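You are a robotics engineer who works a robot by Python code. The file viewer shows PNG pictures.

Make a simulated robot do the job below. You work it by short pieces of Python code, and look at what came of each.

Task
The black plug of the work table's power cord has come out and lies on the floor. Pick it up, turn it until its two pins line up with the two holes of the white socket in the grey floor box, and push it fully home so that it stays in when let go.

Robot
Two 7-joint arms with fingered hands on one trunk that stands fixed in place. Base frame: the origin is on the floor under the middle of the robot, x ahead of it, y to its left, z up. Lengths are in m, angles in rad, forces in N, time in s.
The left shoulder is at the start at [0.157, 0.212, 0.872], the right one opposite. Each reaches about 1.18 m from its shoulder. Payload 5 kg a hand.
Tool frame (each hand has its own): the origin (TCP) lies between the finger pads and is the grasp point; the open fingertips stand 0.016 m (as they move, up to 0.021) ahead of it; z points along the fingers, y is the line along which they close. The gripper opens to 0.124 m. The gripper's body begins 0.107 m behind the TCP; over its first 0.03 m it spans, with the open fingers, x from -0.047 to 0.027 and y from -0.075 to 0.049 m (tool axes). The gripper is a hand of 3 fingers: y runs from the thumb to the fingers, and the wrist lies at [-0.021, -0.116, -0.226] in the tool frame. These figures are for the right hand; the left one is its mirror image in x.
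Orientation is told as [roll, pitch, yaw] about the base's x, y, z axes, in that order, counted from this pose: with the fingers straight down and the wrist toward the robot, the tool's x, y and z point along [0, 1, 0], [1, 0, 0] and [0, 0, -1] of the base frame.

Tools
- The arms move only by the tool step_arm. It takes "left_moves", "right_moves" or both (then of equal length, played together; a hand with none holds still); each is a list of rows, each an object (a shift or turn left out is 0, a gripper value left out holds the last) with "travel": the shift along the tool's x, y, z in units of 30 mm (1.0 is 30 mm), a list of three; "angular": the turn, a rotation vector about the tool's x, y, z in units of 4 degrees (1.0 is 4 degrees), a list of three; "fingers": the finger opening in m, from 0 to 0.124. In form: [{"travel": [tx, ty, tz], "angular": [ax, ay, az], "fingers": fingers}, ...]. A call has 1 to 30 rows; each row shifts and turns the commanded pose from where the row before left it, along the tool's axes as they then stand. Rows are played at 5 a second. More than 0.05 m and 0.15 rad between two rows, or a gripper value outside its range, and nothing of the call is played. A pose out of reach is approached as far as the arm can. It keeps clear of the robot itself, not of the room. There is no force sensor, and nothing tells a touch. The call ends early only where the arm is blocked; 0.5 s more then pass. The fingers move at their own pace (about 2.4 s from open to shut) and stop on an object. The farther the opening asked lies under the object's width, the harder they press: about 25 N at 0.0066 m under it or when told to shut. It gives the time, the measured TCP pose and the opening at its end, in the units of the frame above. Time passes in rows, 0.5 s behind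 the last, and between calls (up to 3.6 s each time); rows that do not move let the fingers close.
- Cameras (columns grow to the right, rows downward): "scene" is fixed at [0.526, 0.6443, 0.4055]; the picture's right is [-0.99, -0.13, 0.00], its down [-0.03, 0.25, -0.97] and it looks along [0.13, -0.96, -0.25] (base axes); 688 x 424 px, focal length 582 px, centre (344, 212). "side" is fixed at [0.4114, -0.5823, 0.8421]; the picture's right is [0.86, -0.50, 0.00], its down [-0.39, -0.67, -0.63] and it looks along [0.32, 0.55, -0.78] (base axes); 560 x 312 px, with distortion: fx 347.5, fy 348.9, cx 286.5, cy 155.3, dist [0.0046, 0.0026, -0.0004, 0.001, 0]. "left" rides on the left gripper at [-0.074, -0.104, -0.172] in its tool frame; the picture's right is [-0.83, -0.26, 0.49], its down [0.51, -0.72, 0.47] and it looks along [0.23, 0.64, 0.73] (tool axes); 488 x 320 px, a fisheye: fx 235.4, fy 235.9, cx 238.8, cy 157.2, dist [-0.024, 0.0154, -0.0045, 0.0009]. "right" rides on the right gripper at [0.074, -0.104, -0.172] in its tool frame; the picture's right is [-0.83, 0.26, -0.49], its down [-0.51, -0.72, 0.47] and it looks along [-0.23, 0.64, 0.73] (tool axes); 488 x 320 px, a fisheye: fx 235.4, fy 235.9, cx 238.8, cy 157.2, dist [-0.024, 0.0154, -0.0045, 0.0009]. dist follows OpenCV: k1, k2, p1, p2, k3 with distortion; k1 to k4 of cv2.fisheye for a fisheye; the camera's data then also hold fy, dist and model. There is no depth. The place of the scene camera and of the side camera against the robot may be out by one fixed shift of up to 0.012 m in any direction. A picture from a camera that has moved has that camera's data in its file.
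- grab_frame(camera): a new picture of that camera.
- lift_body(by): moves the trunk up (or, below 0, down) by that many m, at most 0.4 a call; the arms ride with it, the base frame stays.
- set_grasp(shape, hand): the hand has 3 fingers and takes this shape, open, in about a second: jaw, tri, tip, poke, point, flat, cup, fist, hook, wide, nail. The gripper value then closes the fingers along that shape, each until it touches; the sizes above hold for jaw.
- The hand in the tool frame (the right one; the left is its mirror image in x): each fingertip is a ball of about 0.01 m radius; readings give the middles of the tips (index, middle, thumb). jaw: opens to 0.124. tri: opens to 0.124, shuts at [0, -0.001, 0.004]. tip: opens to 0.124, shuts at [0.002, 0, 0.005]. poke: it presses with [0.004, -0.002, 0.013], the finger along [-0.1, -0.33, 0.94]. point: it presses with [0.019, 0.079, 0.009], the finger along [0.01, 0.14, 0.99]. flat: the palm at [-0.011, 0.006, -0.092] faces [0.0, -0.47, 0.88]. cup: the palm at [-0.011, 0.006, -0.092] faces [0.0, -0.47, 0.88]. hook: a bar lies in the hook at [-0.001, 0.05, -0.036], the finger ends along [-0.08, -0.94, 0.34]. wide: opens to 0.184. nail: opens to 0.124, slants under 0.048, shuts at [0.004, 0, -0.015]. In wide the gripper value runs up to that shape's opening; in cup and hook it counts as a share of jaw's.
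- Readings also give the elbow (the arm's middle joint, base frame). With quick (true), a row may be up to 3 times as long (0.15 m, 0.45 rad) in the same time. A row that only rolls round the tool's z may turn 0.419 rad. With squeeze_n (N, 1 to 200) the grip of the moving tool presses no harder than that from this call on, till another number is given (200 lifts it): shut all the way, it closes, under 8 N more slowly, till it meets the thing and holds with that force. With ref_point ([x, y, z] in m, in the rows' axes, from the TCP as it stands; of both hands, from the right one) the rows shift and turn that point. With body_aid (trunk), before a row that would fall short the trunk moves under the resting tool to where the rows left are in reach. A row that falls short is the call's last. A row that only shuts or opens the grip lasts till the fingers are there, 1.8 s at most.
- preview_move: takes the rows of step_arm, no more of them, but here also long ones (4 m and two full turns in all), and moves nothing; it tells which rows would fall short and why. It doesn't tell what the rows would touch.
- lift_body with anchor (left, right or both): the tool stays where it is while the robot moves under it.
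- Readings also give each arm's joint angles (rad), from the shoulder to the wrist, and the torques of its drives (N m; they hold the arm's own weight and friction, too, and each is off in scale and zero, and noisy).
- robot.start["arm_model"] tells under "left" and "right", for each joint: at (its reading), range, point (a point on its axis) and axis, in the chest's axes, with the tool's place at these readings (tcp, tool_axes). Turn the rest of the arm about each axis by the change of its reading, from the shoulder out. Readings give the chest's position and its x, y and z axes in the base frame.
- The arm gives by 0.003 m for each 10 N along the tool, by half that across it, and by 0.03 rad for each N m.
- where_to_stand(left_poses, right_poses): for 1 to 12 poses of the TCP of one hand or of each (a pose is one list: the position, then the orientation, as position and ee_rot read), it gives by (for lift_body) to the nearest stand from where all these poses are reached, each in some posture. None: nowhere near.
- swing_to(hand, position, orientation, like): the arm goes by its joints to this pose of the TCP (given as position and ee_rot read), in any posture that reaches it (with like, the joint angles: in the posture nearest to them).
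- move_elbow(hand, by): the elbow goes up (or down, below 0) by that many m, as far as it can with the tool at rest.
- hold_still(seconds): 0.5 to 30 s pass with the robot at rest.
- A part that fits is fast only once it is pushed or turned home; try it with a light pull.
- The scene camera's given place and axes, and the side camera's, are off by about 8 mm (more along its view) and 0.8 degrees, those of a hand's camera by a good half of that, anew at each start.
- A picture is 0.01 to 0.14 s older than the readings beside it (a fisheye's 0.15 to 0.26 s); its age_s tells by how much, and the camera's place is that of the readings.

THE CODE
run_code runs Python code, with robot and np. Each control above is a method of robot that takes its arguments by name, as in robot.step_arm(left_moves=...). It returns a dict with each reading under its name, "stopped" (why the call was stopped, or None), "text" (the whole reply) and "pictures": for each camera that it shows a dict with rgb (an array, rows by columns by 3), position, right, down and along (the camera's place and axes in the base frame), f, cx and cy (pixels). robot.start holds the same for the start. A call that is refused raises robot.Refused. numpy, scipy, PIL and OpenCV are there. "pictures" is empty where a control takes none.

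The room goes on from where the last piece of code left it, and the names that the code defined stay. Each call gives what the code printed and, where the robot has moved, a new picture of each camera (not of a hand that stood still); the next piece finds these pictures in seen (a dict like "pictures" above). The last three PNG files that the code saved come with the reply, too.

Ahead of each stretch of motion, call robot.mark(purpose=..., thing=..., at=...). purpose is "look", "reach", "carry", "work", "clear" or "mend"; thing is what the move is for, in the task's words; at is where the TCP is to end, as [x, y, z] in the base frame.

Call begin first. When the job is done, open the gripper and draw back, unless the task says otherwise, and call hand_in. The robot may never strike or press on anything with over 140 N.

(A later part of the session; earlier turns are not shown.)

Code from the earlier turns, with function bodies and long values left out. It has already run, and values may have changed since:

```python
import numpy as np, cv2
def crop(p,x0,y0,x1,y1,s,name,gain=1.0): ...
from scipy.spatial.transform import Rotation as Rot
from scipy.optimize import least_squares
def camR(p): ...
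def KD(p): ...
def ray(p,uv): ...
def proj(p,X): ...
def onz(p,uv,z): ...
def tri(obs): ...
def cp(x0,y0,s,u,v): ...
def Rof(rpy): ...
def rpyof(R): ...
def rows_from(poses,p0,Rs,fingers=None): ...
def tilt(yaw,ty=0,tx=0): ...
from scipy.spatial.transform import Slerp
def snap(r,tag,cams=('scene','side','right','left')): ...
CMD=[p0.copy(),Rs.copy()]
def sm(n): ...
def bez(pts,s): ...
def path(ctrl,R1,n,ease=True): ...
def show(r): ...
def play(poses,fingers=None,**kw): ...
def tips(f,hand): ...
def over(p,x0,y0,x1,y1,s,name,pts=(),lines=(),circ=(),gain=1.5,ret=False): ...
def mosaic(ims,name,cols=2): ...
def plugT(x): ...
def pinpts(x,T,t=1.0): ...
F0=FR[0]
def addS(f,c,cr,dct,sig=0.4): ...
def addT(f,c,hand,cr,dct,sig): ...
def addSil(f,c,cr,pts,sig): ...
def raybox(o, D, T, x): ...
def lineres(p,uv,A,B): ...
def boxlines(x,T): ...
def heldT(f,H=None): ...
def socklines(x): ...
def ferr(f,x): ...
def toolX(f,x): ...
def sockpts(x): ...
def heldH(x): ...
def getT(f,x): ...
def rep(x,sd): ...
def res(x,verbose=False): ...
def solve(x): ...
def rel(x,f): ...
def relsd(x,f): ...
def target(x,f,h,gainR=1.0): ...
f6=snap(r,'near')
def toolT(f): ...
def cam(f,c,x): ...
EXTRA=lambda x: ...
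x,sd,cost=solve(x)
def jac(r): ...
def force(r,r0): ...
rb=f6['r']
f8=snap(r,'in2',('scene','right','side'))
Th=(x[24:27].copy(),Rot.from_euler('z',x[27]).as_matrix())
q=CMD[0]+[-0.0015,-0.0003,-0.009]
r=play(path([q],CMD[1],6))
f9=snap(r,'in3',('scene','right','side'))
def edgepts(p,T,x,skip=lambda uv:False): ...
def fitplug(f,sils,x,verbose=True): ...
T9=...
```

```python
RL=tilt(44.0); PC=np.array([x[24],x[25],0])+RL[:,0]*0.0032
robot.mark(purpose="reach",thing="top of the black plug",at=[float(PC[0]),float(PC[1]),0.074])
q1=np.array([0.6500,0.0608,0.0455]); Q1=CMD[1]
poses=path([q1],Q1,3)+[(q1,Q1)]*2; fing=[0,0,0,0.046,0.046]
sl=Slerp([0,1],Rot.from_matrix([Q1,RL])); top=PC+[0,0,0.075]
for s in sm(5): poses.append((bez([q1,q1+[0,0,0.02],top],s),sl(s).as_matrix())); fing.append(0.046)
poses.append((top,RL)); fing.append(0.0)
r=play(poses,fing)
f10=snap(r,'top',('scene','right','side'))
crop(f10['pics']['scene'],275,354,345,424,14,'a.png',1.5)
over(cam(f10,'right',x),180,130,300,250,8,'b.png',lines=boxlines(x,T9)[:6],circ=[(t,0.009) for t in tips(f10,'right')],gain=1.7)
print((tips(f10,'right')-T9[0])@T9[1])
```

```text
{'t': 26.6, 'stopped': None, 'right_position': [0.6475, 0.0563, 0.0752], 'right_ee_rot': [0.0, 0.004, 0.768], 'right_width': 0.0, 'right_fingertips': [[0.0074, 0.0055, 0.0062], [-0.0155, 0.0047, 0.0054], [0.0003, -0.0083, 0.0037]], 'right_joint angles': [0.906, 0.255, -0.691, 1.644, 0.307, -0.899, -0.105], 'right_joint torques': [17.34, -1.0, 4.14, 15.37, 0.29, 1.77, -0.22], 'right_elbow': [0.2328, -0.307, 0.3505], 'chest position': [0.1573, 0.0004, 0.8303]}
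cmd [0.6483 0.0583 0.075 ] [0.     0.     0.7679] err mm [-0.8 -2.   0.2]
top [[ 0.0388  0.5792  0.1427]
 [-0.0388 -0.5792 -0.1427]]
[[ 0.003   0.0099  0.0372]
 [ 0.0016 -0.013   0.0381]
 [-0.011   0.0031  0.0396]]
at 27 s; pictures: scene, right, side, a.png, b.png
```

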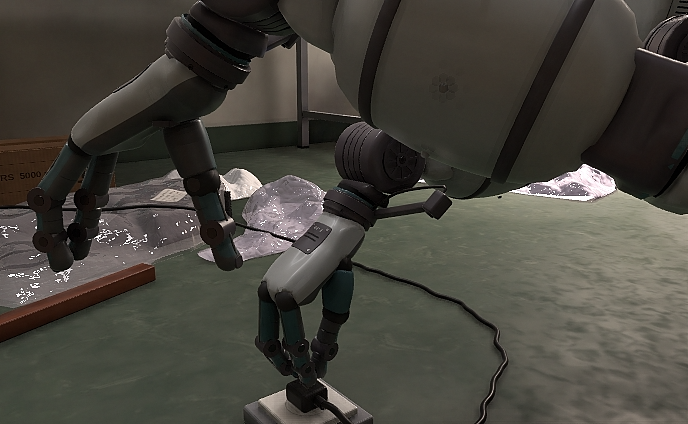

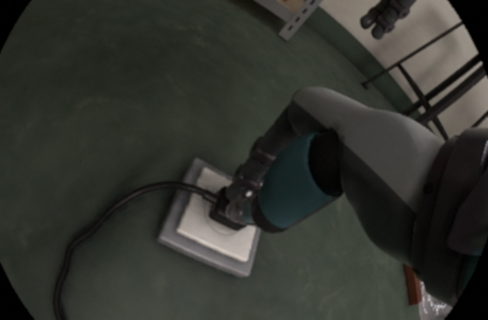

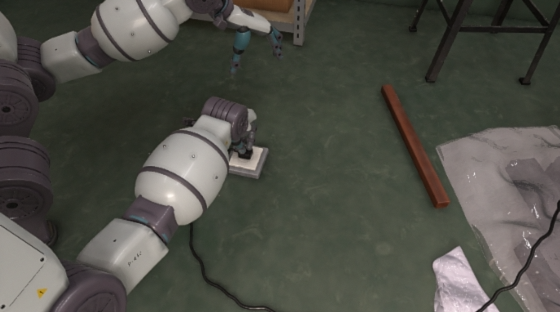

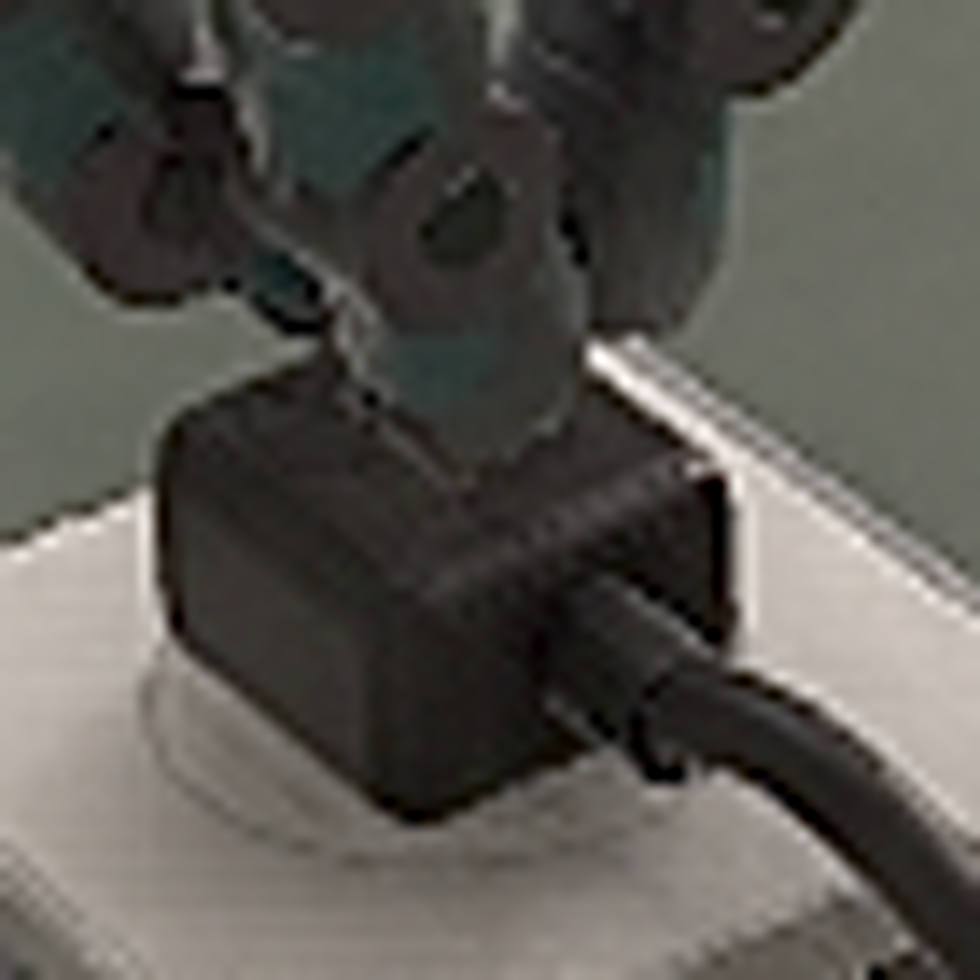

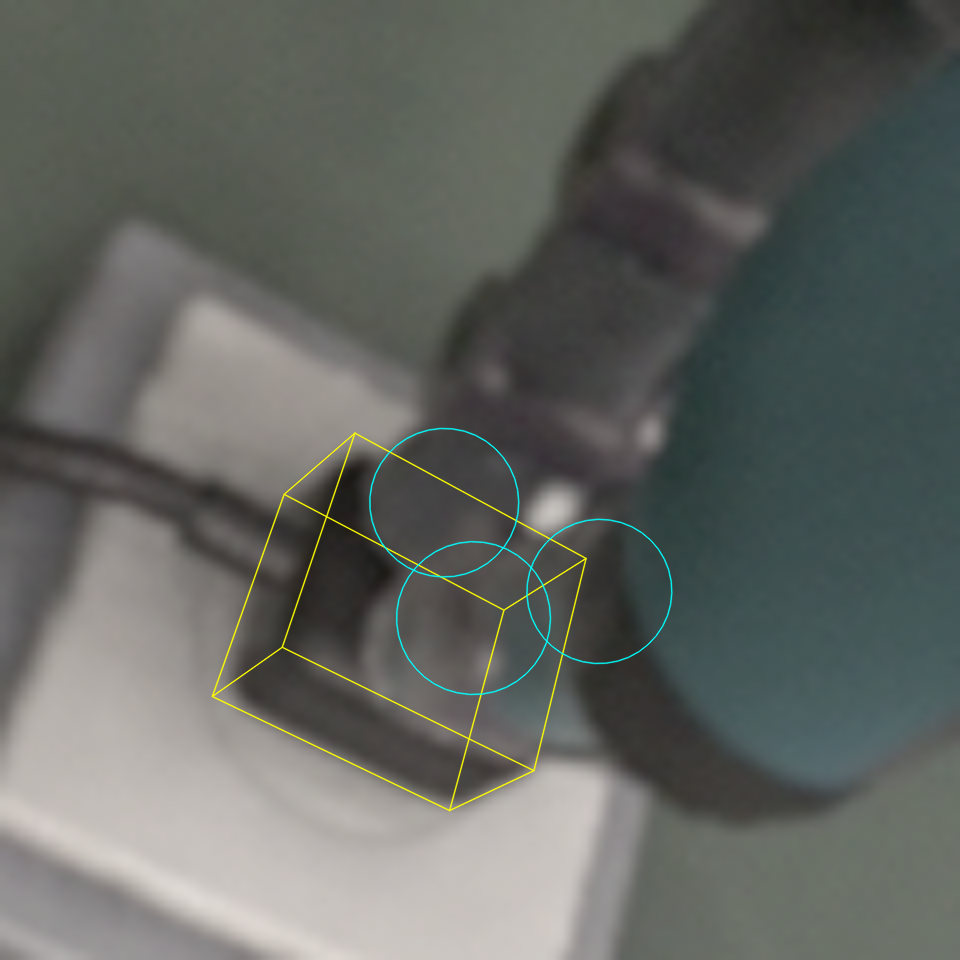

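```python
q=CMD[0]+[-0.0008,0.0008,0]; q[2]=0.050
robot.mark(purpose="work",thing="black plug into the white socket",at=[float(q[0]),float(q[1]),0.067])
r=play(path([q],CMD[1],9))
print('force on world',force(r,f10['r']))
f11=snap(r,'press',('scene','right','side'))
mosaic([over(f['pics']['scene'],280,364,335,424,10,None,ret=True,gain=1.5) for f in (f10,f11)],'a.png')
crop(f11['pics']['scene'],275,354,345,424,14,'b.png',1.5)
def shift(fa,fb,box,c='scene'):
    x0,y0,x1,y1=box; A=cv2.cvtColor(fa['pics'][c]['rgb'],cv2.COLOR_RGB2GRAY).astype(np.float32); B=cv2.cvtColor(fb['pics'][c]['rgb'],cv2.COLOR_RGB2GRAY).astype(np.float32)
    def edge(I,u):
        col=I[y0:y1,u]; g=np.diff(col); k=np.argmax(g); w=np.clip(g[max(k-1,0):k+2],0,None); return y0+(np.arange(max(k-1,0),max(k-1,0)+len(w))*w).sum()/w.sum()+.5
    return np.array([edge(B,u)-edge(A,u) for u in range(x0,x1)])
e=shift(f10,f11,(289,396,316,418)); print(e.round(2),np.median(e))
```

```text
{'t': 28.7, 'stopped': None, 'right_position': [0.6503, 0.0629, 0.0686], 'right_ee_rot': [0.009, -0.009, 0.768], 'right_width': 0.0, 'right_fingertips': [[0.0077, 0.0, 0.0031], [-0.0154, 0.0025, 0.0033], [-0.0041, -0.0039, 0.0012]], 'right_joint angles': [0.911, 0.246, -0.695, 1.613, 0.319, -0.869, -0.113], 'right_joint torques': [4.69, 8.27, 1.72, -3.36, -1.84, -1.27, -0.94], 'right_elbow': [0.2364, -0.3033, 0.3485], 'chest position': [0.156, 0.0004, 0.8304]}
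cmd [0.6475 0.0591 0.05  ] [0.     0.     0.7679] err mm [ 2.8  3.8 18.6]
force on world [  6.4182   0.0487 -36.4652]
[ 0.02  0.03  0.23  0.06  0.11  0.08  0.06  0.02  0.    0.02 -0.07  0.02 -0.18  0.58  0.24  0.28  0.06  0.06  0.6   0.2   0.71  0.43  0.72  0.29  0.6   0.8
  0.31] 0.10565610859731578
at 29 s; pictures: scene, right, side, a.png, b.png
```

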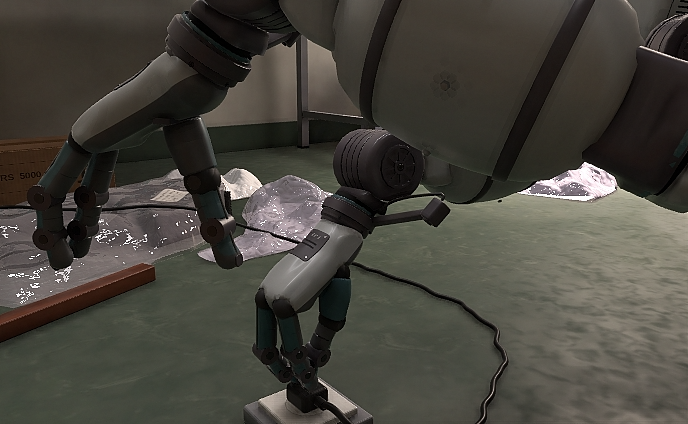

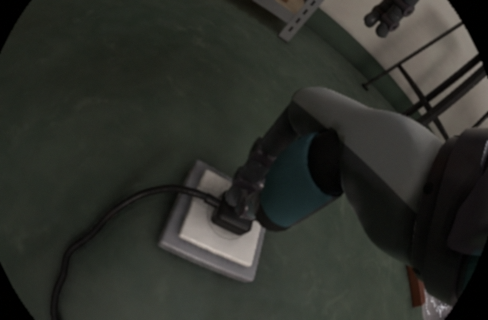

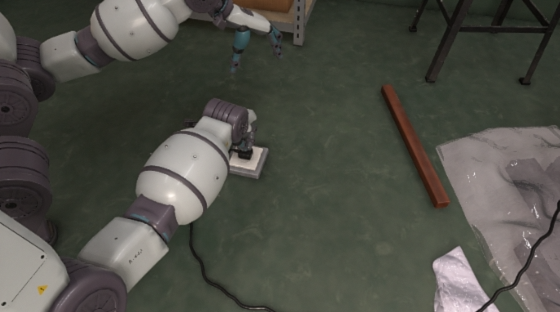

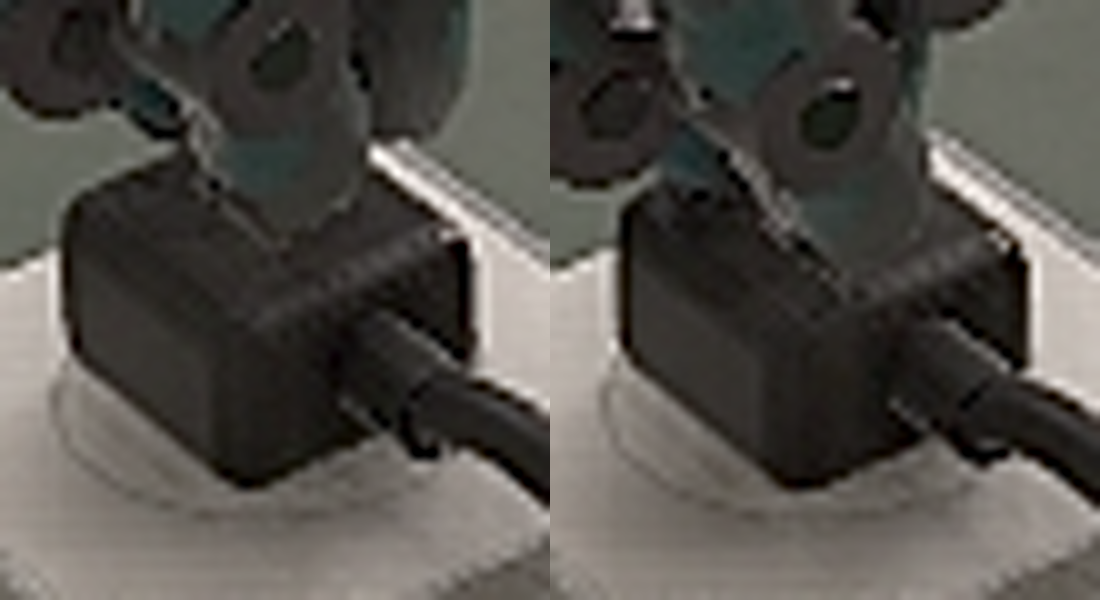

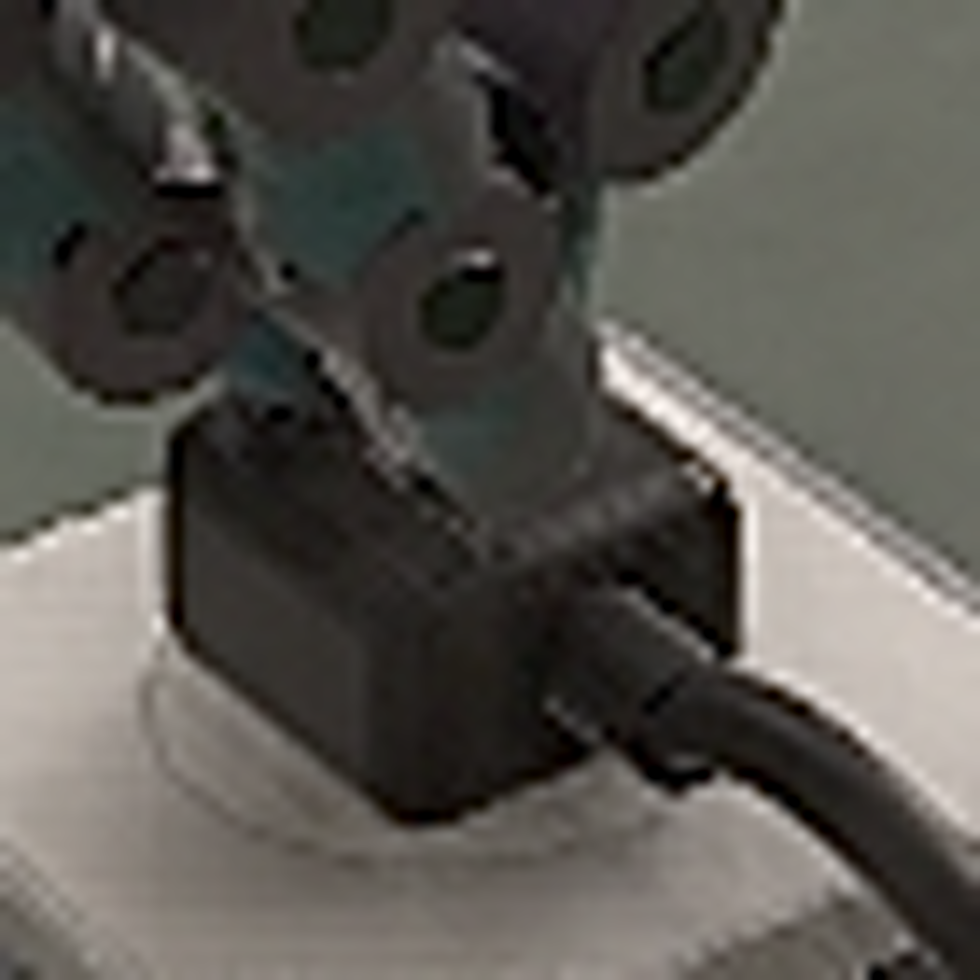

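```python
q=CMD[0]+[-0.0012,-0.0012,-0.009]
robot.mark(purpose="work",thing="black plug into the white socket",at=[float(q[0]),float(q[1]),0.067])
r=play(path([q],CMD[1],5))
print('force on world',force(r,f10['r']))
f12=snap(r,'press2',('scene','right','side'))
mosaic([over(f['pics']['scene'],280,364,335,424,10,None,ret=True,gain=1.5) for f in (f11,f12)],'a.png')
crop(f12['pics']['scene'],275,354,345,424,14,'b.png',1.5)
crop(f12['pics']['right'],195,175,275,255,12,'c.png',1.6)
e=shift(f11,f12,(289,396,316,418)); print(e.round(2),np.median(e))
```

```text
{'t': 29.9, 'stopped': None, 'right_position': [0.65, 0.0626, 0.0658], 'right_ee_rot': [0.006, -0.01, 0.766], 'right_width': 0.0, 'right_fingertips': [[0.0077, 0.0, 0.0031], [-0.0154, 0.0025, 0.0033], [-0.0041, -0.0039, 0.0012]], 'right_joint angles': [0.909, 0.244, -0.693, 1.611, 0.314, -0.867, -0.112], 'right_joint torques': [-2.76, 9.39, -1.82, -13.11, -2.03, -2.41, -1.13], 'right_elbow': [0.2368, -0.3053, 0.3508], 'chest position': [0.1541, -0.0009, 0.8307]}
cmd [0.6463 0.0579 0.041 ] [0.     0.     0.7679] err mm [ 3.7  4.7 24.8]
force on world [  9.894    5.5329 -57.9677]
[ 0.01  0.02  0.01  0.01 -0.03  0.01 -0.05  0.01  0.01 -0.02  0.02 -0.05  0.03 -0.07 -0.1  -0.04  0.06  0.    0.03  0.01  0.    0.01  0.06  0.05  0.   -0.09
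  0.08] 0.011610201751011573
at 30 s; pictures: scene, side, a.png, b.png, c.png
```

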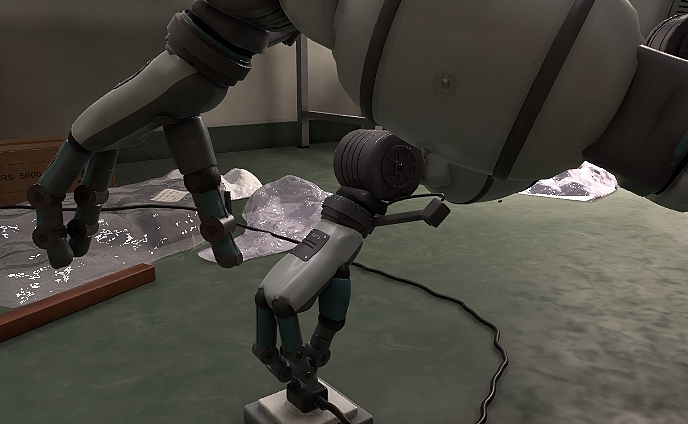

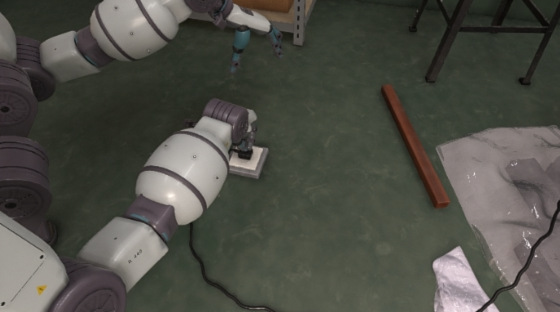

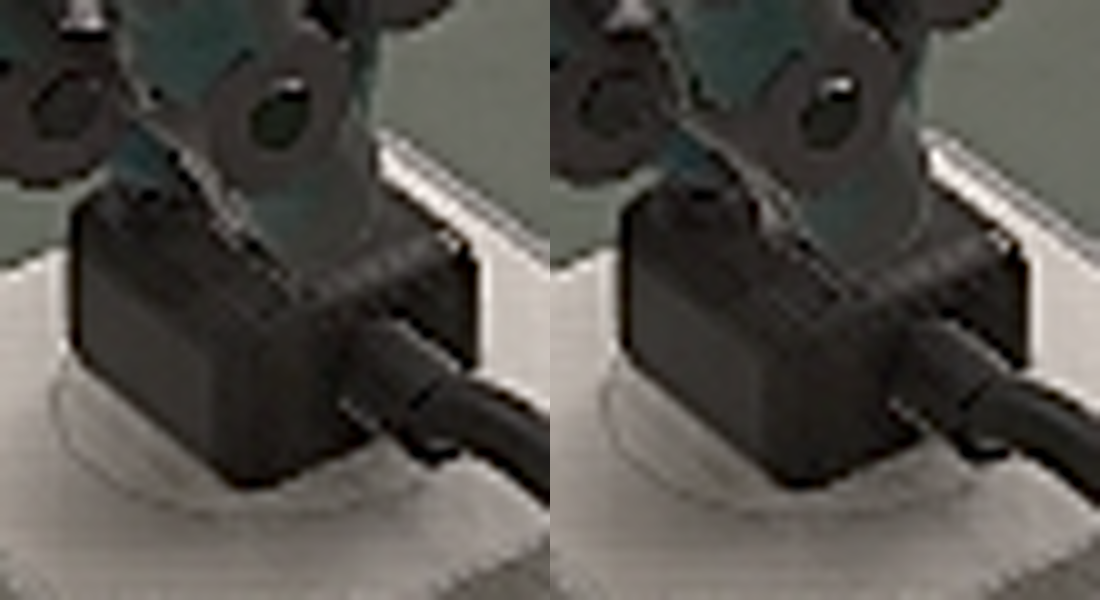

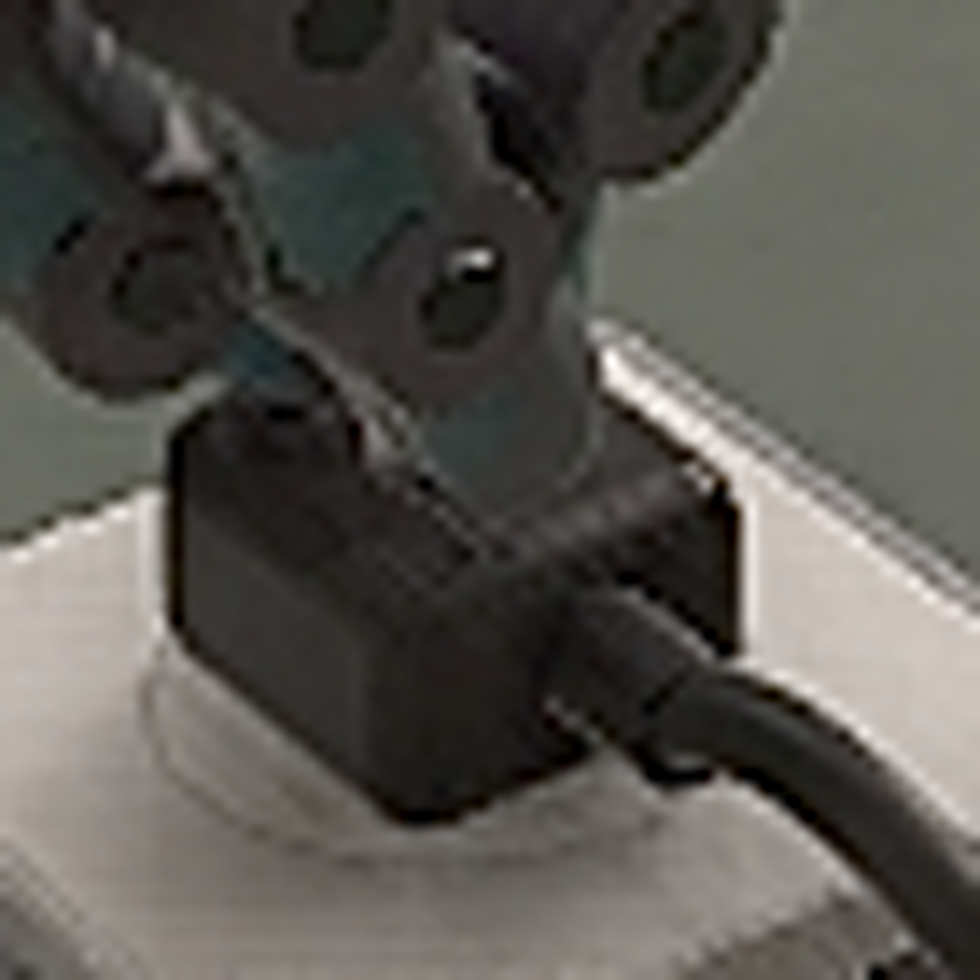

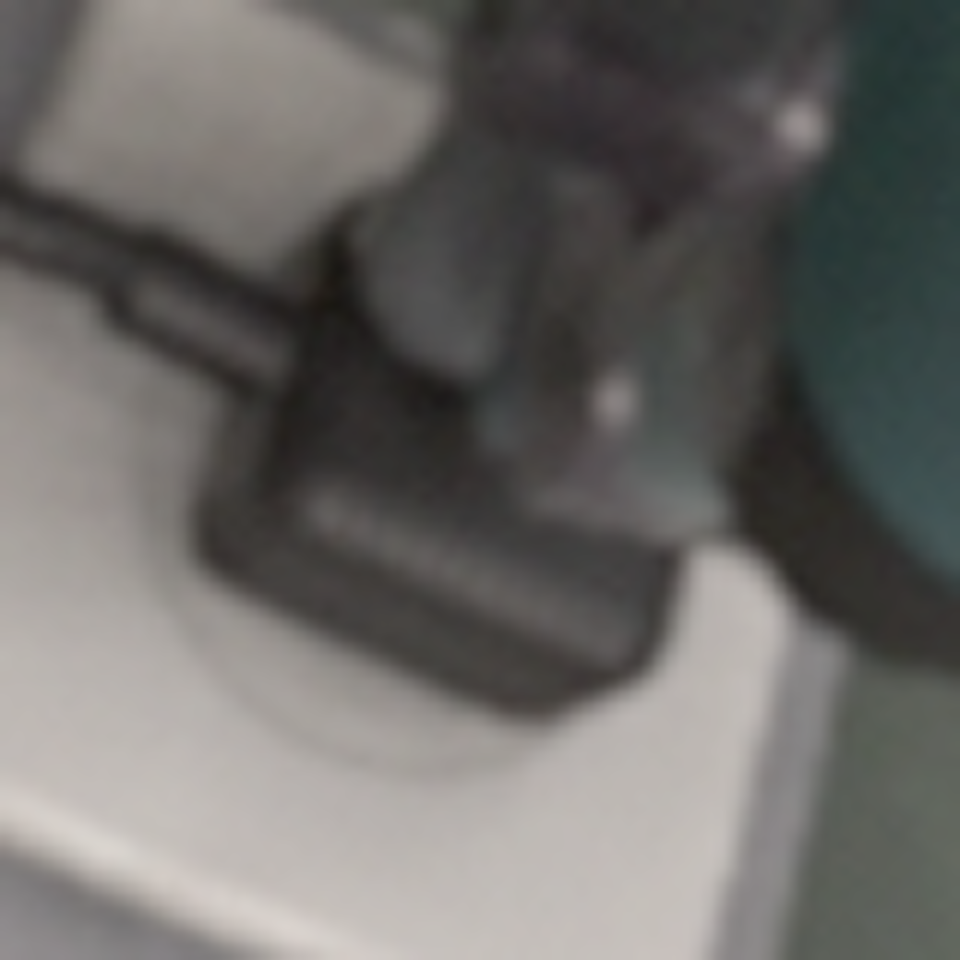

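```python
RL=tilt(44.8); PC=np.array([x[24],x[25],0])+RL[:,0]*0.0038+RL[:,1]*0.0008
up=PC+[0,0,0.073]; dn=PC+[0,0,0.050]
robot.mark(purpose="reach",thing="black plug",at=list(map(float,dn)))
poses=path([up],RL,5); fing=[0]*5
poses+=[(up,RL)]; fing+=[0.047]
for s in sm(4): poses.append((up+(dn-up)*s,RL)); fing.append(0.047)
r=play(poses,fing)
f13=snap(r,'regrip',('scene','right'))
print(force(r,f10['r']),(tips(f13,'right')-x[24:27])@Th[1])
crop(f13['pics']['scene'],270,349,350,424,12,'a.png',1.5)
e=shift(f12,f13,(303,396,316,418)); print(e.round(2),np.median(e))
```

```text
{'t': 33.1, 'stopped': None, 'right_position': [0.6488, 0.0592, 0.0502], 'right_ee_rot': [0.003, -0.001, 0.783], 'right_width': 0.0457, 'right_fingertips': [[0.0073, 0.0331, 0.0045], [-0.0157, 0.033, 0.0058], [-0.0006, -0.0343, 0.0045]], 'right_joint angles': [0.913, 0.246, -0.703, 1.576, 0.325, -0.84, -0.134], 'right_joint torques': [16.98, -1.12, 4.24, 15.48, 0.21, 1.67, -0.2], 'right_elbow': [0.2366, -0.3069, 0.3487], 'chest position': [0.1576, 0.0001, 0.8294]}
cmd [0.6484 0.0592 0.05  ] [0.     0.     0.7819] err mm [ 0.4 -0.   0.2]
[-0.3474 -0.5597  0.4356] [[ 0.0342  0.0109  0.0157]
 [ 0.0341 -0.0121  0.0143]
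 [-0.0332  0.0029  0.0156]]
[-0.07 -0.24 -0.07 -0.03 -0.02 -0.06 -0.1  -0.   -0.11 -0.41  0.    0.19 -0.1 ] -0.0652985074626713
at 33 s; pictures: scene, right, left, side, a.png
```

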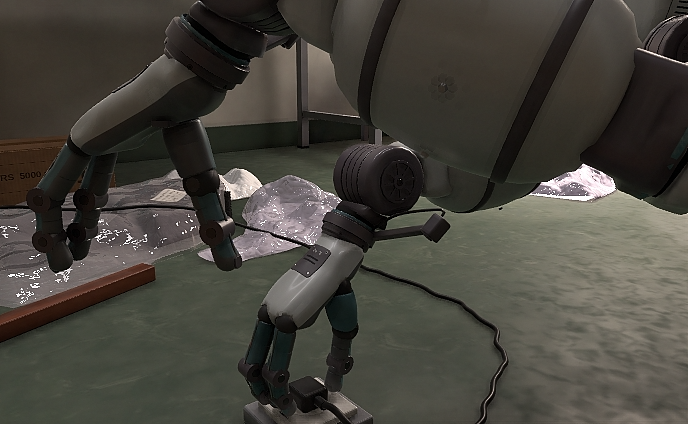

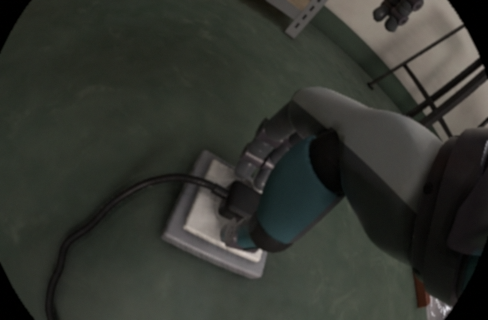

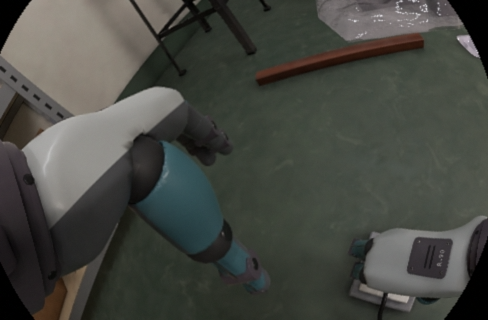

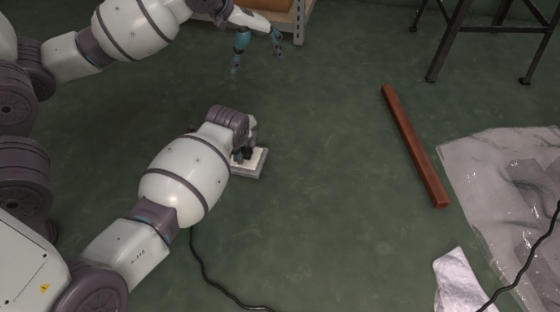

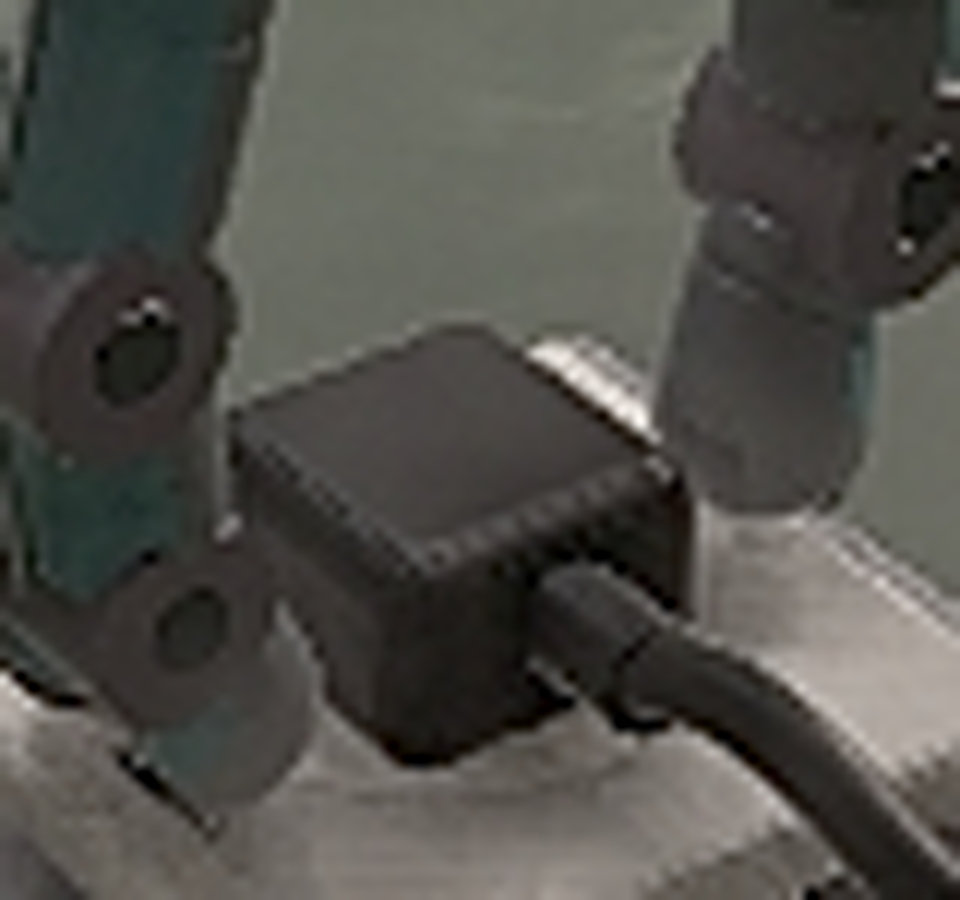

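```python
robot.mark(purpose="work",thing="black plug (light pull to check the fit)",at=list(map(float,dn)))
poses=[(dn,RL)]+[(dn+[0,0,0.0025*s],RL) for s in sm(3)]
r=play(poses,0.0,squeeze_n=10)
f14=snap(r,'pull',('scene','right'))
print(force(r,f13['r']))
mosaic([over(f['pics']['scene'],280,364,335,424,10,None,ret=True,gain=1.5) for f in (f13,f14)],'a.png')
e=shift(f12,f14,(303,396,316,418)); print(e.round(2),np.median(e))
```

```text
{'t': 35.0, 'stopped': None, 'right_position': [0.6474, 0.0603, 0.0501], 'right_ee_rot': [0.005, -0.001, 0.783], 'right_width': 0.0309, 'right_fingertips': [[0.0094, 0.0254, 0.0057], [-0.0168, 0.0257, 0.0052], [-0.0002, -0.027, 0.0039]], 'right_joint angles': [0.913, 0.248, -0.702, 1.578, 0.326, -0.841, -0.134], 'right_joint torques': [18.48, -1.48, 4.85, 17.69, 0.53, 1.88, -0.15], 'right_elbow': [0.2366, -0.3069, 0.3487], 'chest position': [0.1578, 0.0001, 0.8294]}
cmd [0.6484 0.0592 0.0525] [0.     0.     0.7819] err mm [-1.   1.1 -2.4]
[-1.5511 -0.8272  5.2812]
[-0.03 -0.24 -0.07  0.   -0.05 -0.01 -0.11 -0.02 -0.08 -0.39  0.    0.23 -0.11] -0.047697368421040665
at 35 s; pictures: scene, right, side, a.png
```

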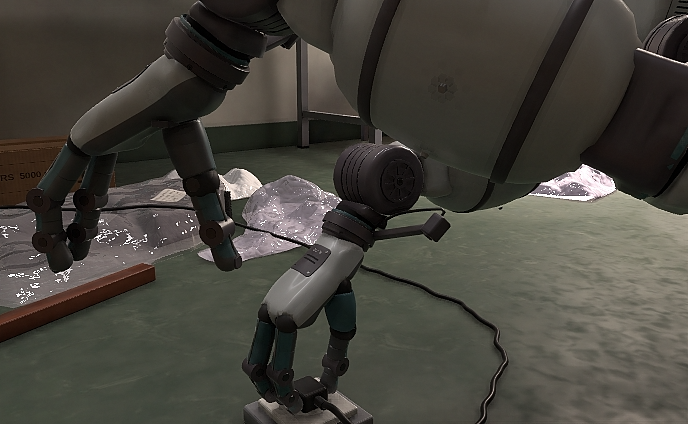

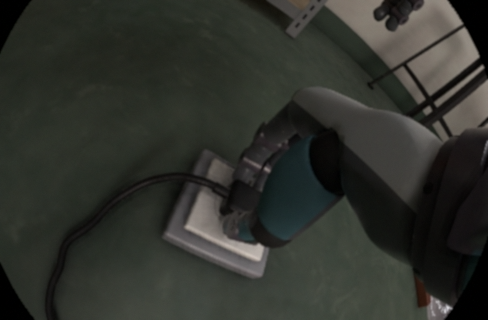

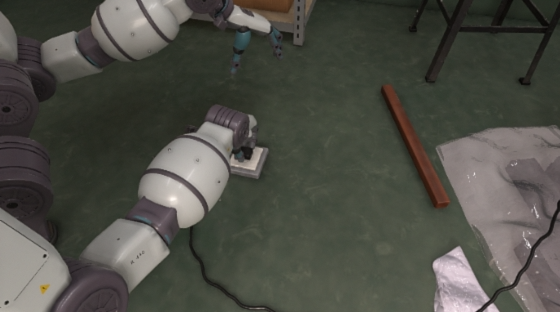

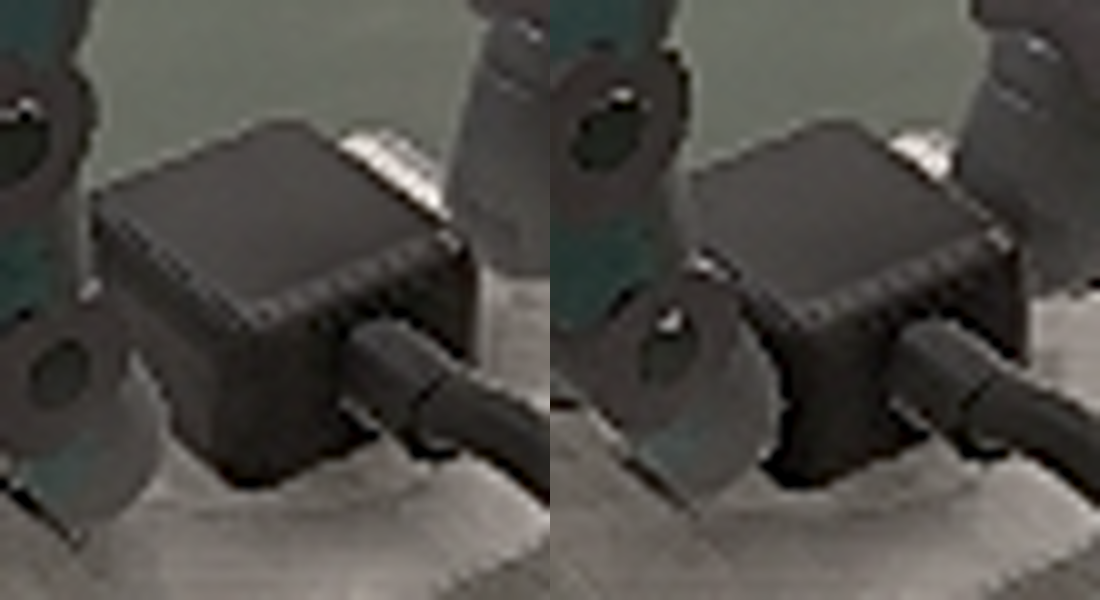

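```python
END=np.array([0.56,-0.13,0.21])
robot.mark(purpose="clear",thing="black plug",at=list(map(float,END)))
poses=[(dn+[0,0,0.0005],RL)]; fing=[0.055]
CM=[CMD[0].copy(),CMD[1].copy()]
poses+=[(dn+[0,0,0.0005],RL)]; fing+=[0.06]
pp=path([dn+[0,0,0.09],[0.63,0.0,0.19],END],tilt(25),13); poses+=pp; fing+=list(0.06+0.06*sm(13))
r=play(poses,fing,squeeze_n=200)
f15=snap(r,'end')
e=shift(f12,f15,(289,396,316,418)); print(e.round(2),np.median(e))
crop(f15['pics']['scene'],235,354,385,424,7,'a.png',1.5)
crop(f15['pics']['left'],345,228,435,318,10,'b.png',1.3)
mosaic([over(f['pics']['side'],420,225,540,312,5,None,ret=True,gain=1.1) for f in (F0,f15)]+[over(f['pics']['scene'],180,160,380,275,3,None,ret=True,gain=1.1) for f in (F0,f15)],'c.png')
```

```text
{'t': 39.5, 'stopped': None, 'right_position': [0.5588, -0.1299, 0.209], 'right_ee_rot': [0.003, -0.003, 0.436], 'right_width': 0.1159, 'right_fingertips': [[0.0079, 0.0689, 0.0037], [-0.016, 0.0693, 0.0038], [0.0004, -0.0708, 0.0035]], 'right_joint angles': [0.553, 0.496, -0.367, 2.208, 0.251, -1.096, 0.154], 'right_joint torques': [6.77, 9.47, 4.78, 14.82, -0.09, 1.73, -0.24], 'right_elbow': [0.0857, -0.4265, 0.3949], 'chest position': [0.1576, 0.0001, 0.8294]}
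cmd [ 0.56 -0.13  0.21] [0.     0.     0.4363] err mm [-1.2  0.1 -1. ]
[-0.01  0.    0.01 -0.07  0.06  0.03  0.09  0.09  0.13  0.06  0.09  0.1   0.15 -0.14 -0.03 -0.13 -0.    0.    0.01 -0.11 -0.1   0.05 -0.15 -0.3   0.    0.2
 -0.13] 0.0003544842254541436
at 40 s; pictures: scene, right, side, a.png, b.png, c.png
```

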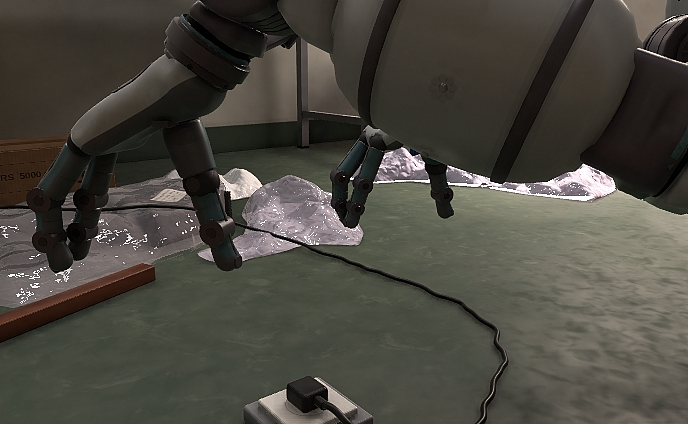

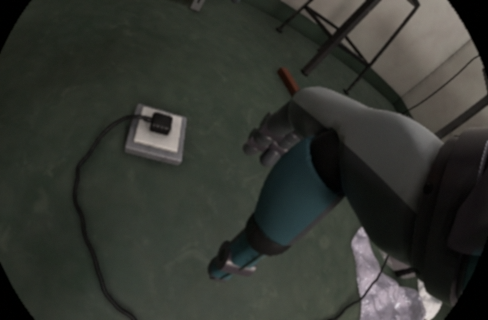

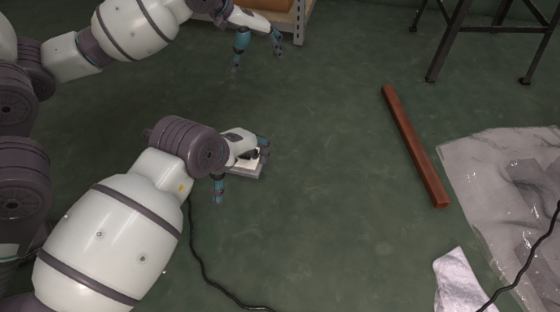

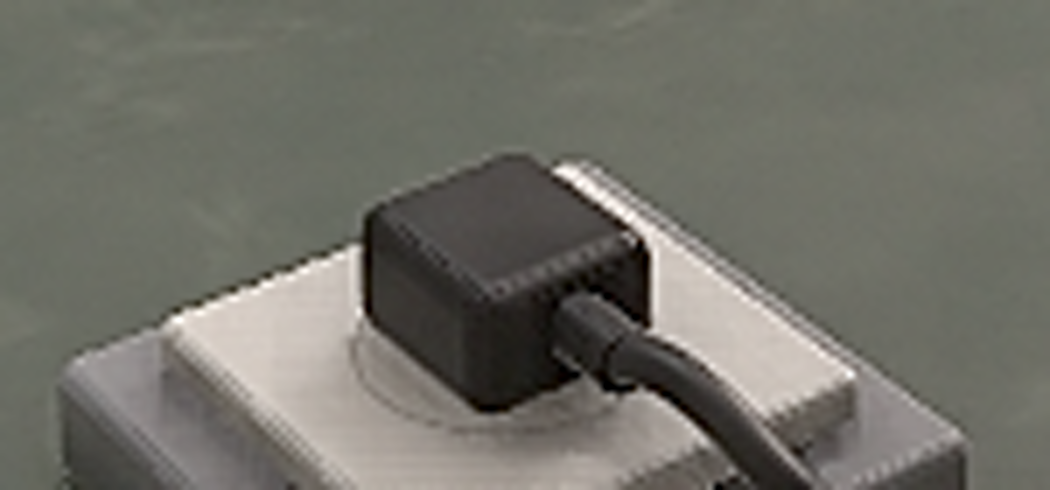

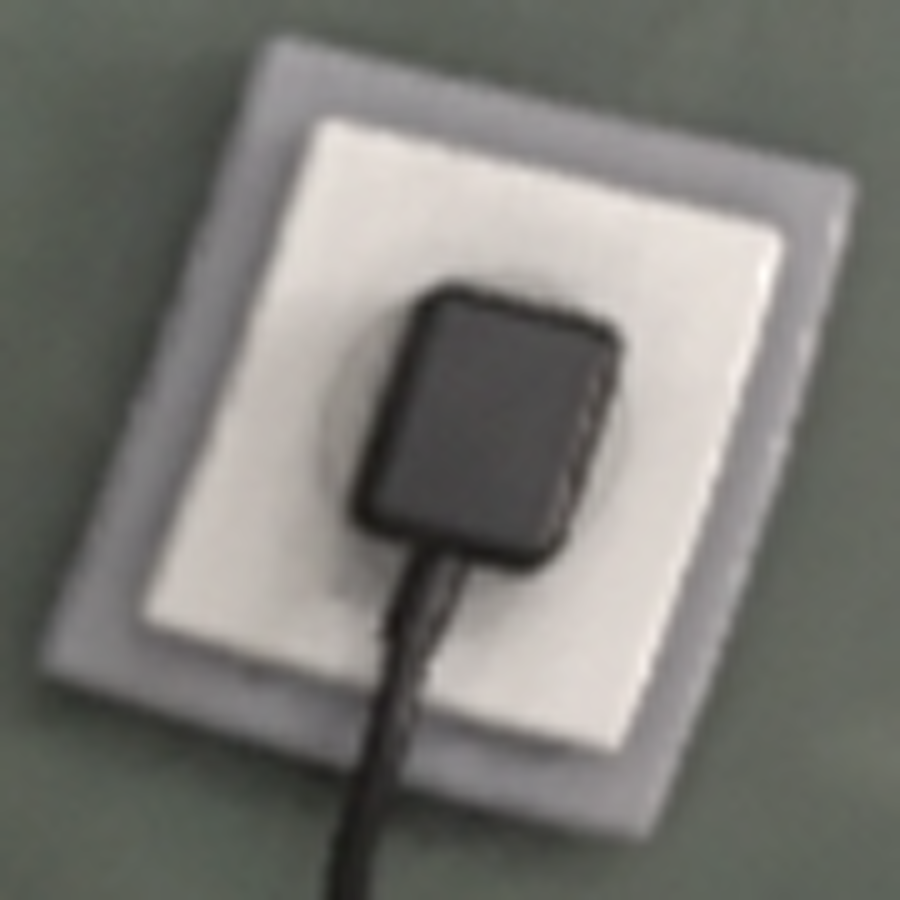

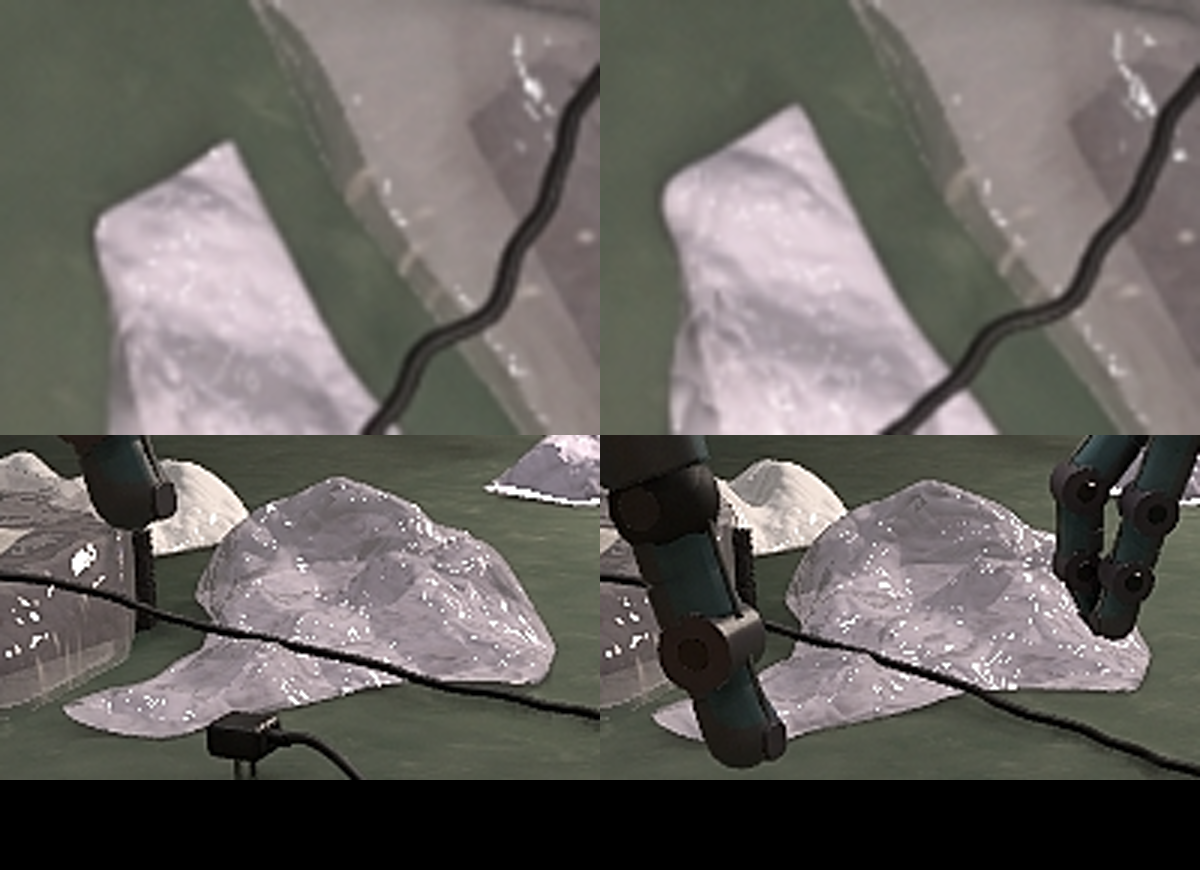

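```python
ps=cam(F0,'side',x); pc_=cam(F0,'scene',x)
for p,cr,a,b in [(ps,(420,225,5),(230,141),(197,104)),(ps,(420,225,5),(97,225),(64,192)),(pc_,(180,160,3),(545,682-435),(540,690-435))]:
    A=onz(p,[cp(*cr,*a)],0.003)[0];B=onz(p,[cp(*cr,*b)],0.003)[0];print(A,B-A,np.linalg.norm(B-A))
```

```text
[ 0.9962 -0.4932  0.003 ] [0.0012 0.0224 0.    ] 0.02242636683002547
[ 0.9058 -0.4901  0.003 ] [-0.0016  0.0203  0.    ] 0.020316253046872772
[ 0.6575 -0.6426  0.003 ] [0.0018 0.0205 0.    ] 0.020570571577595887
at 40 s; pictures: none, as the robot has not moved
```

Request:
hand_in()

```text
Handed in.
```

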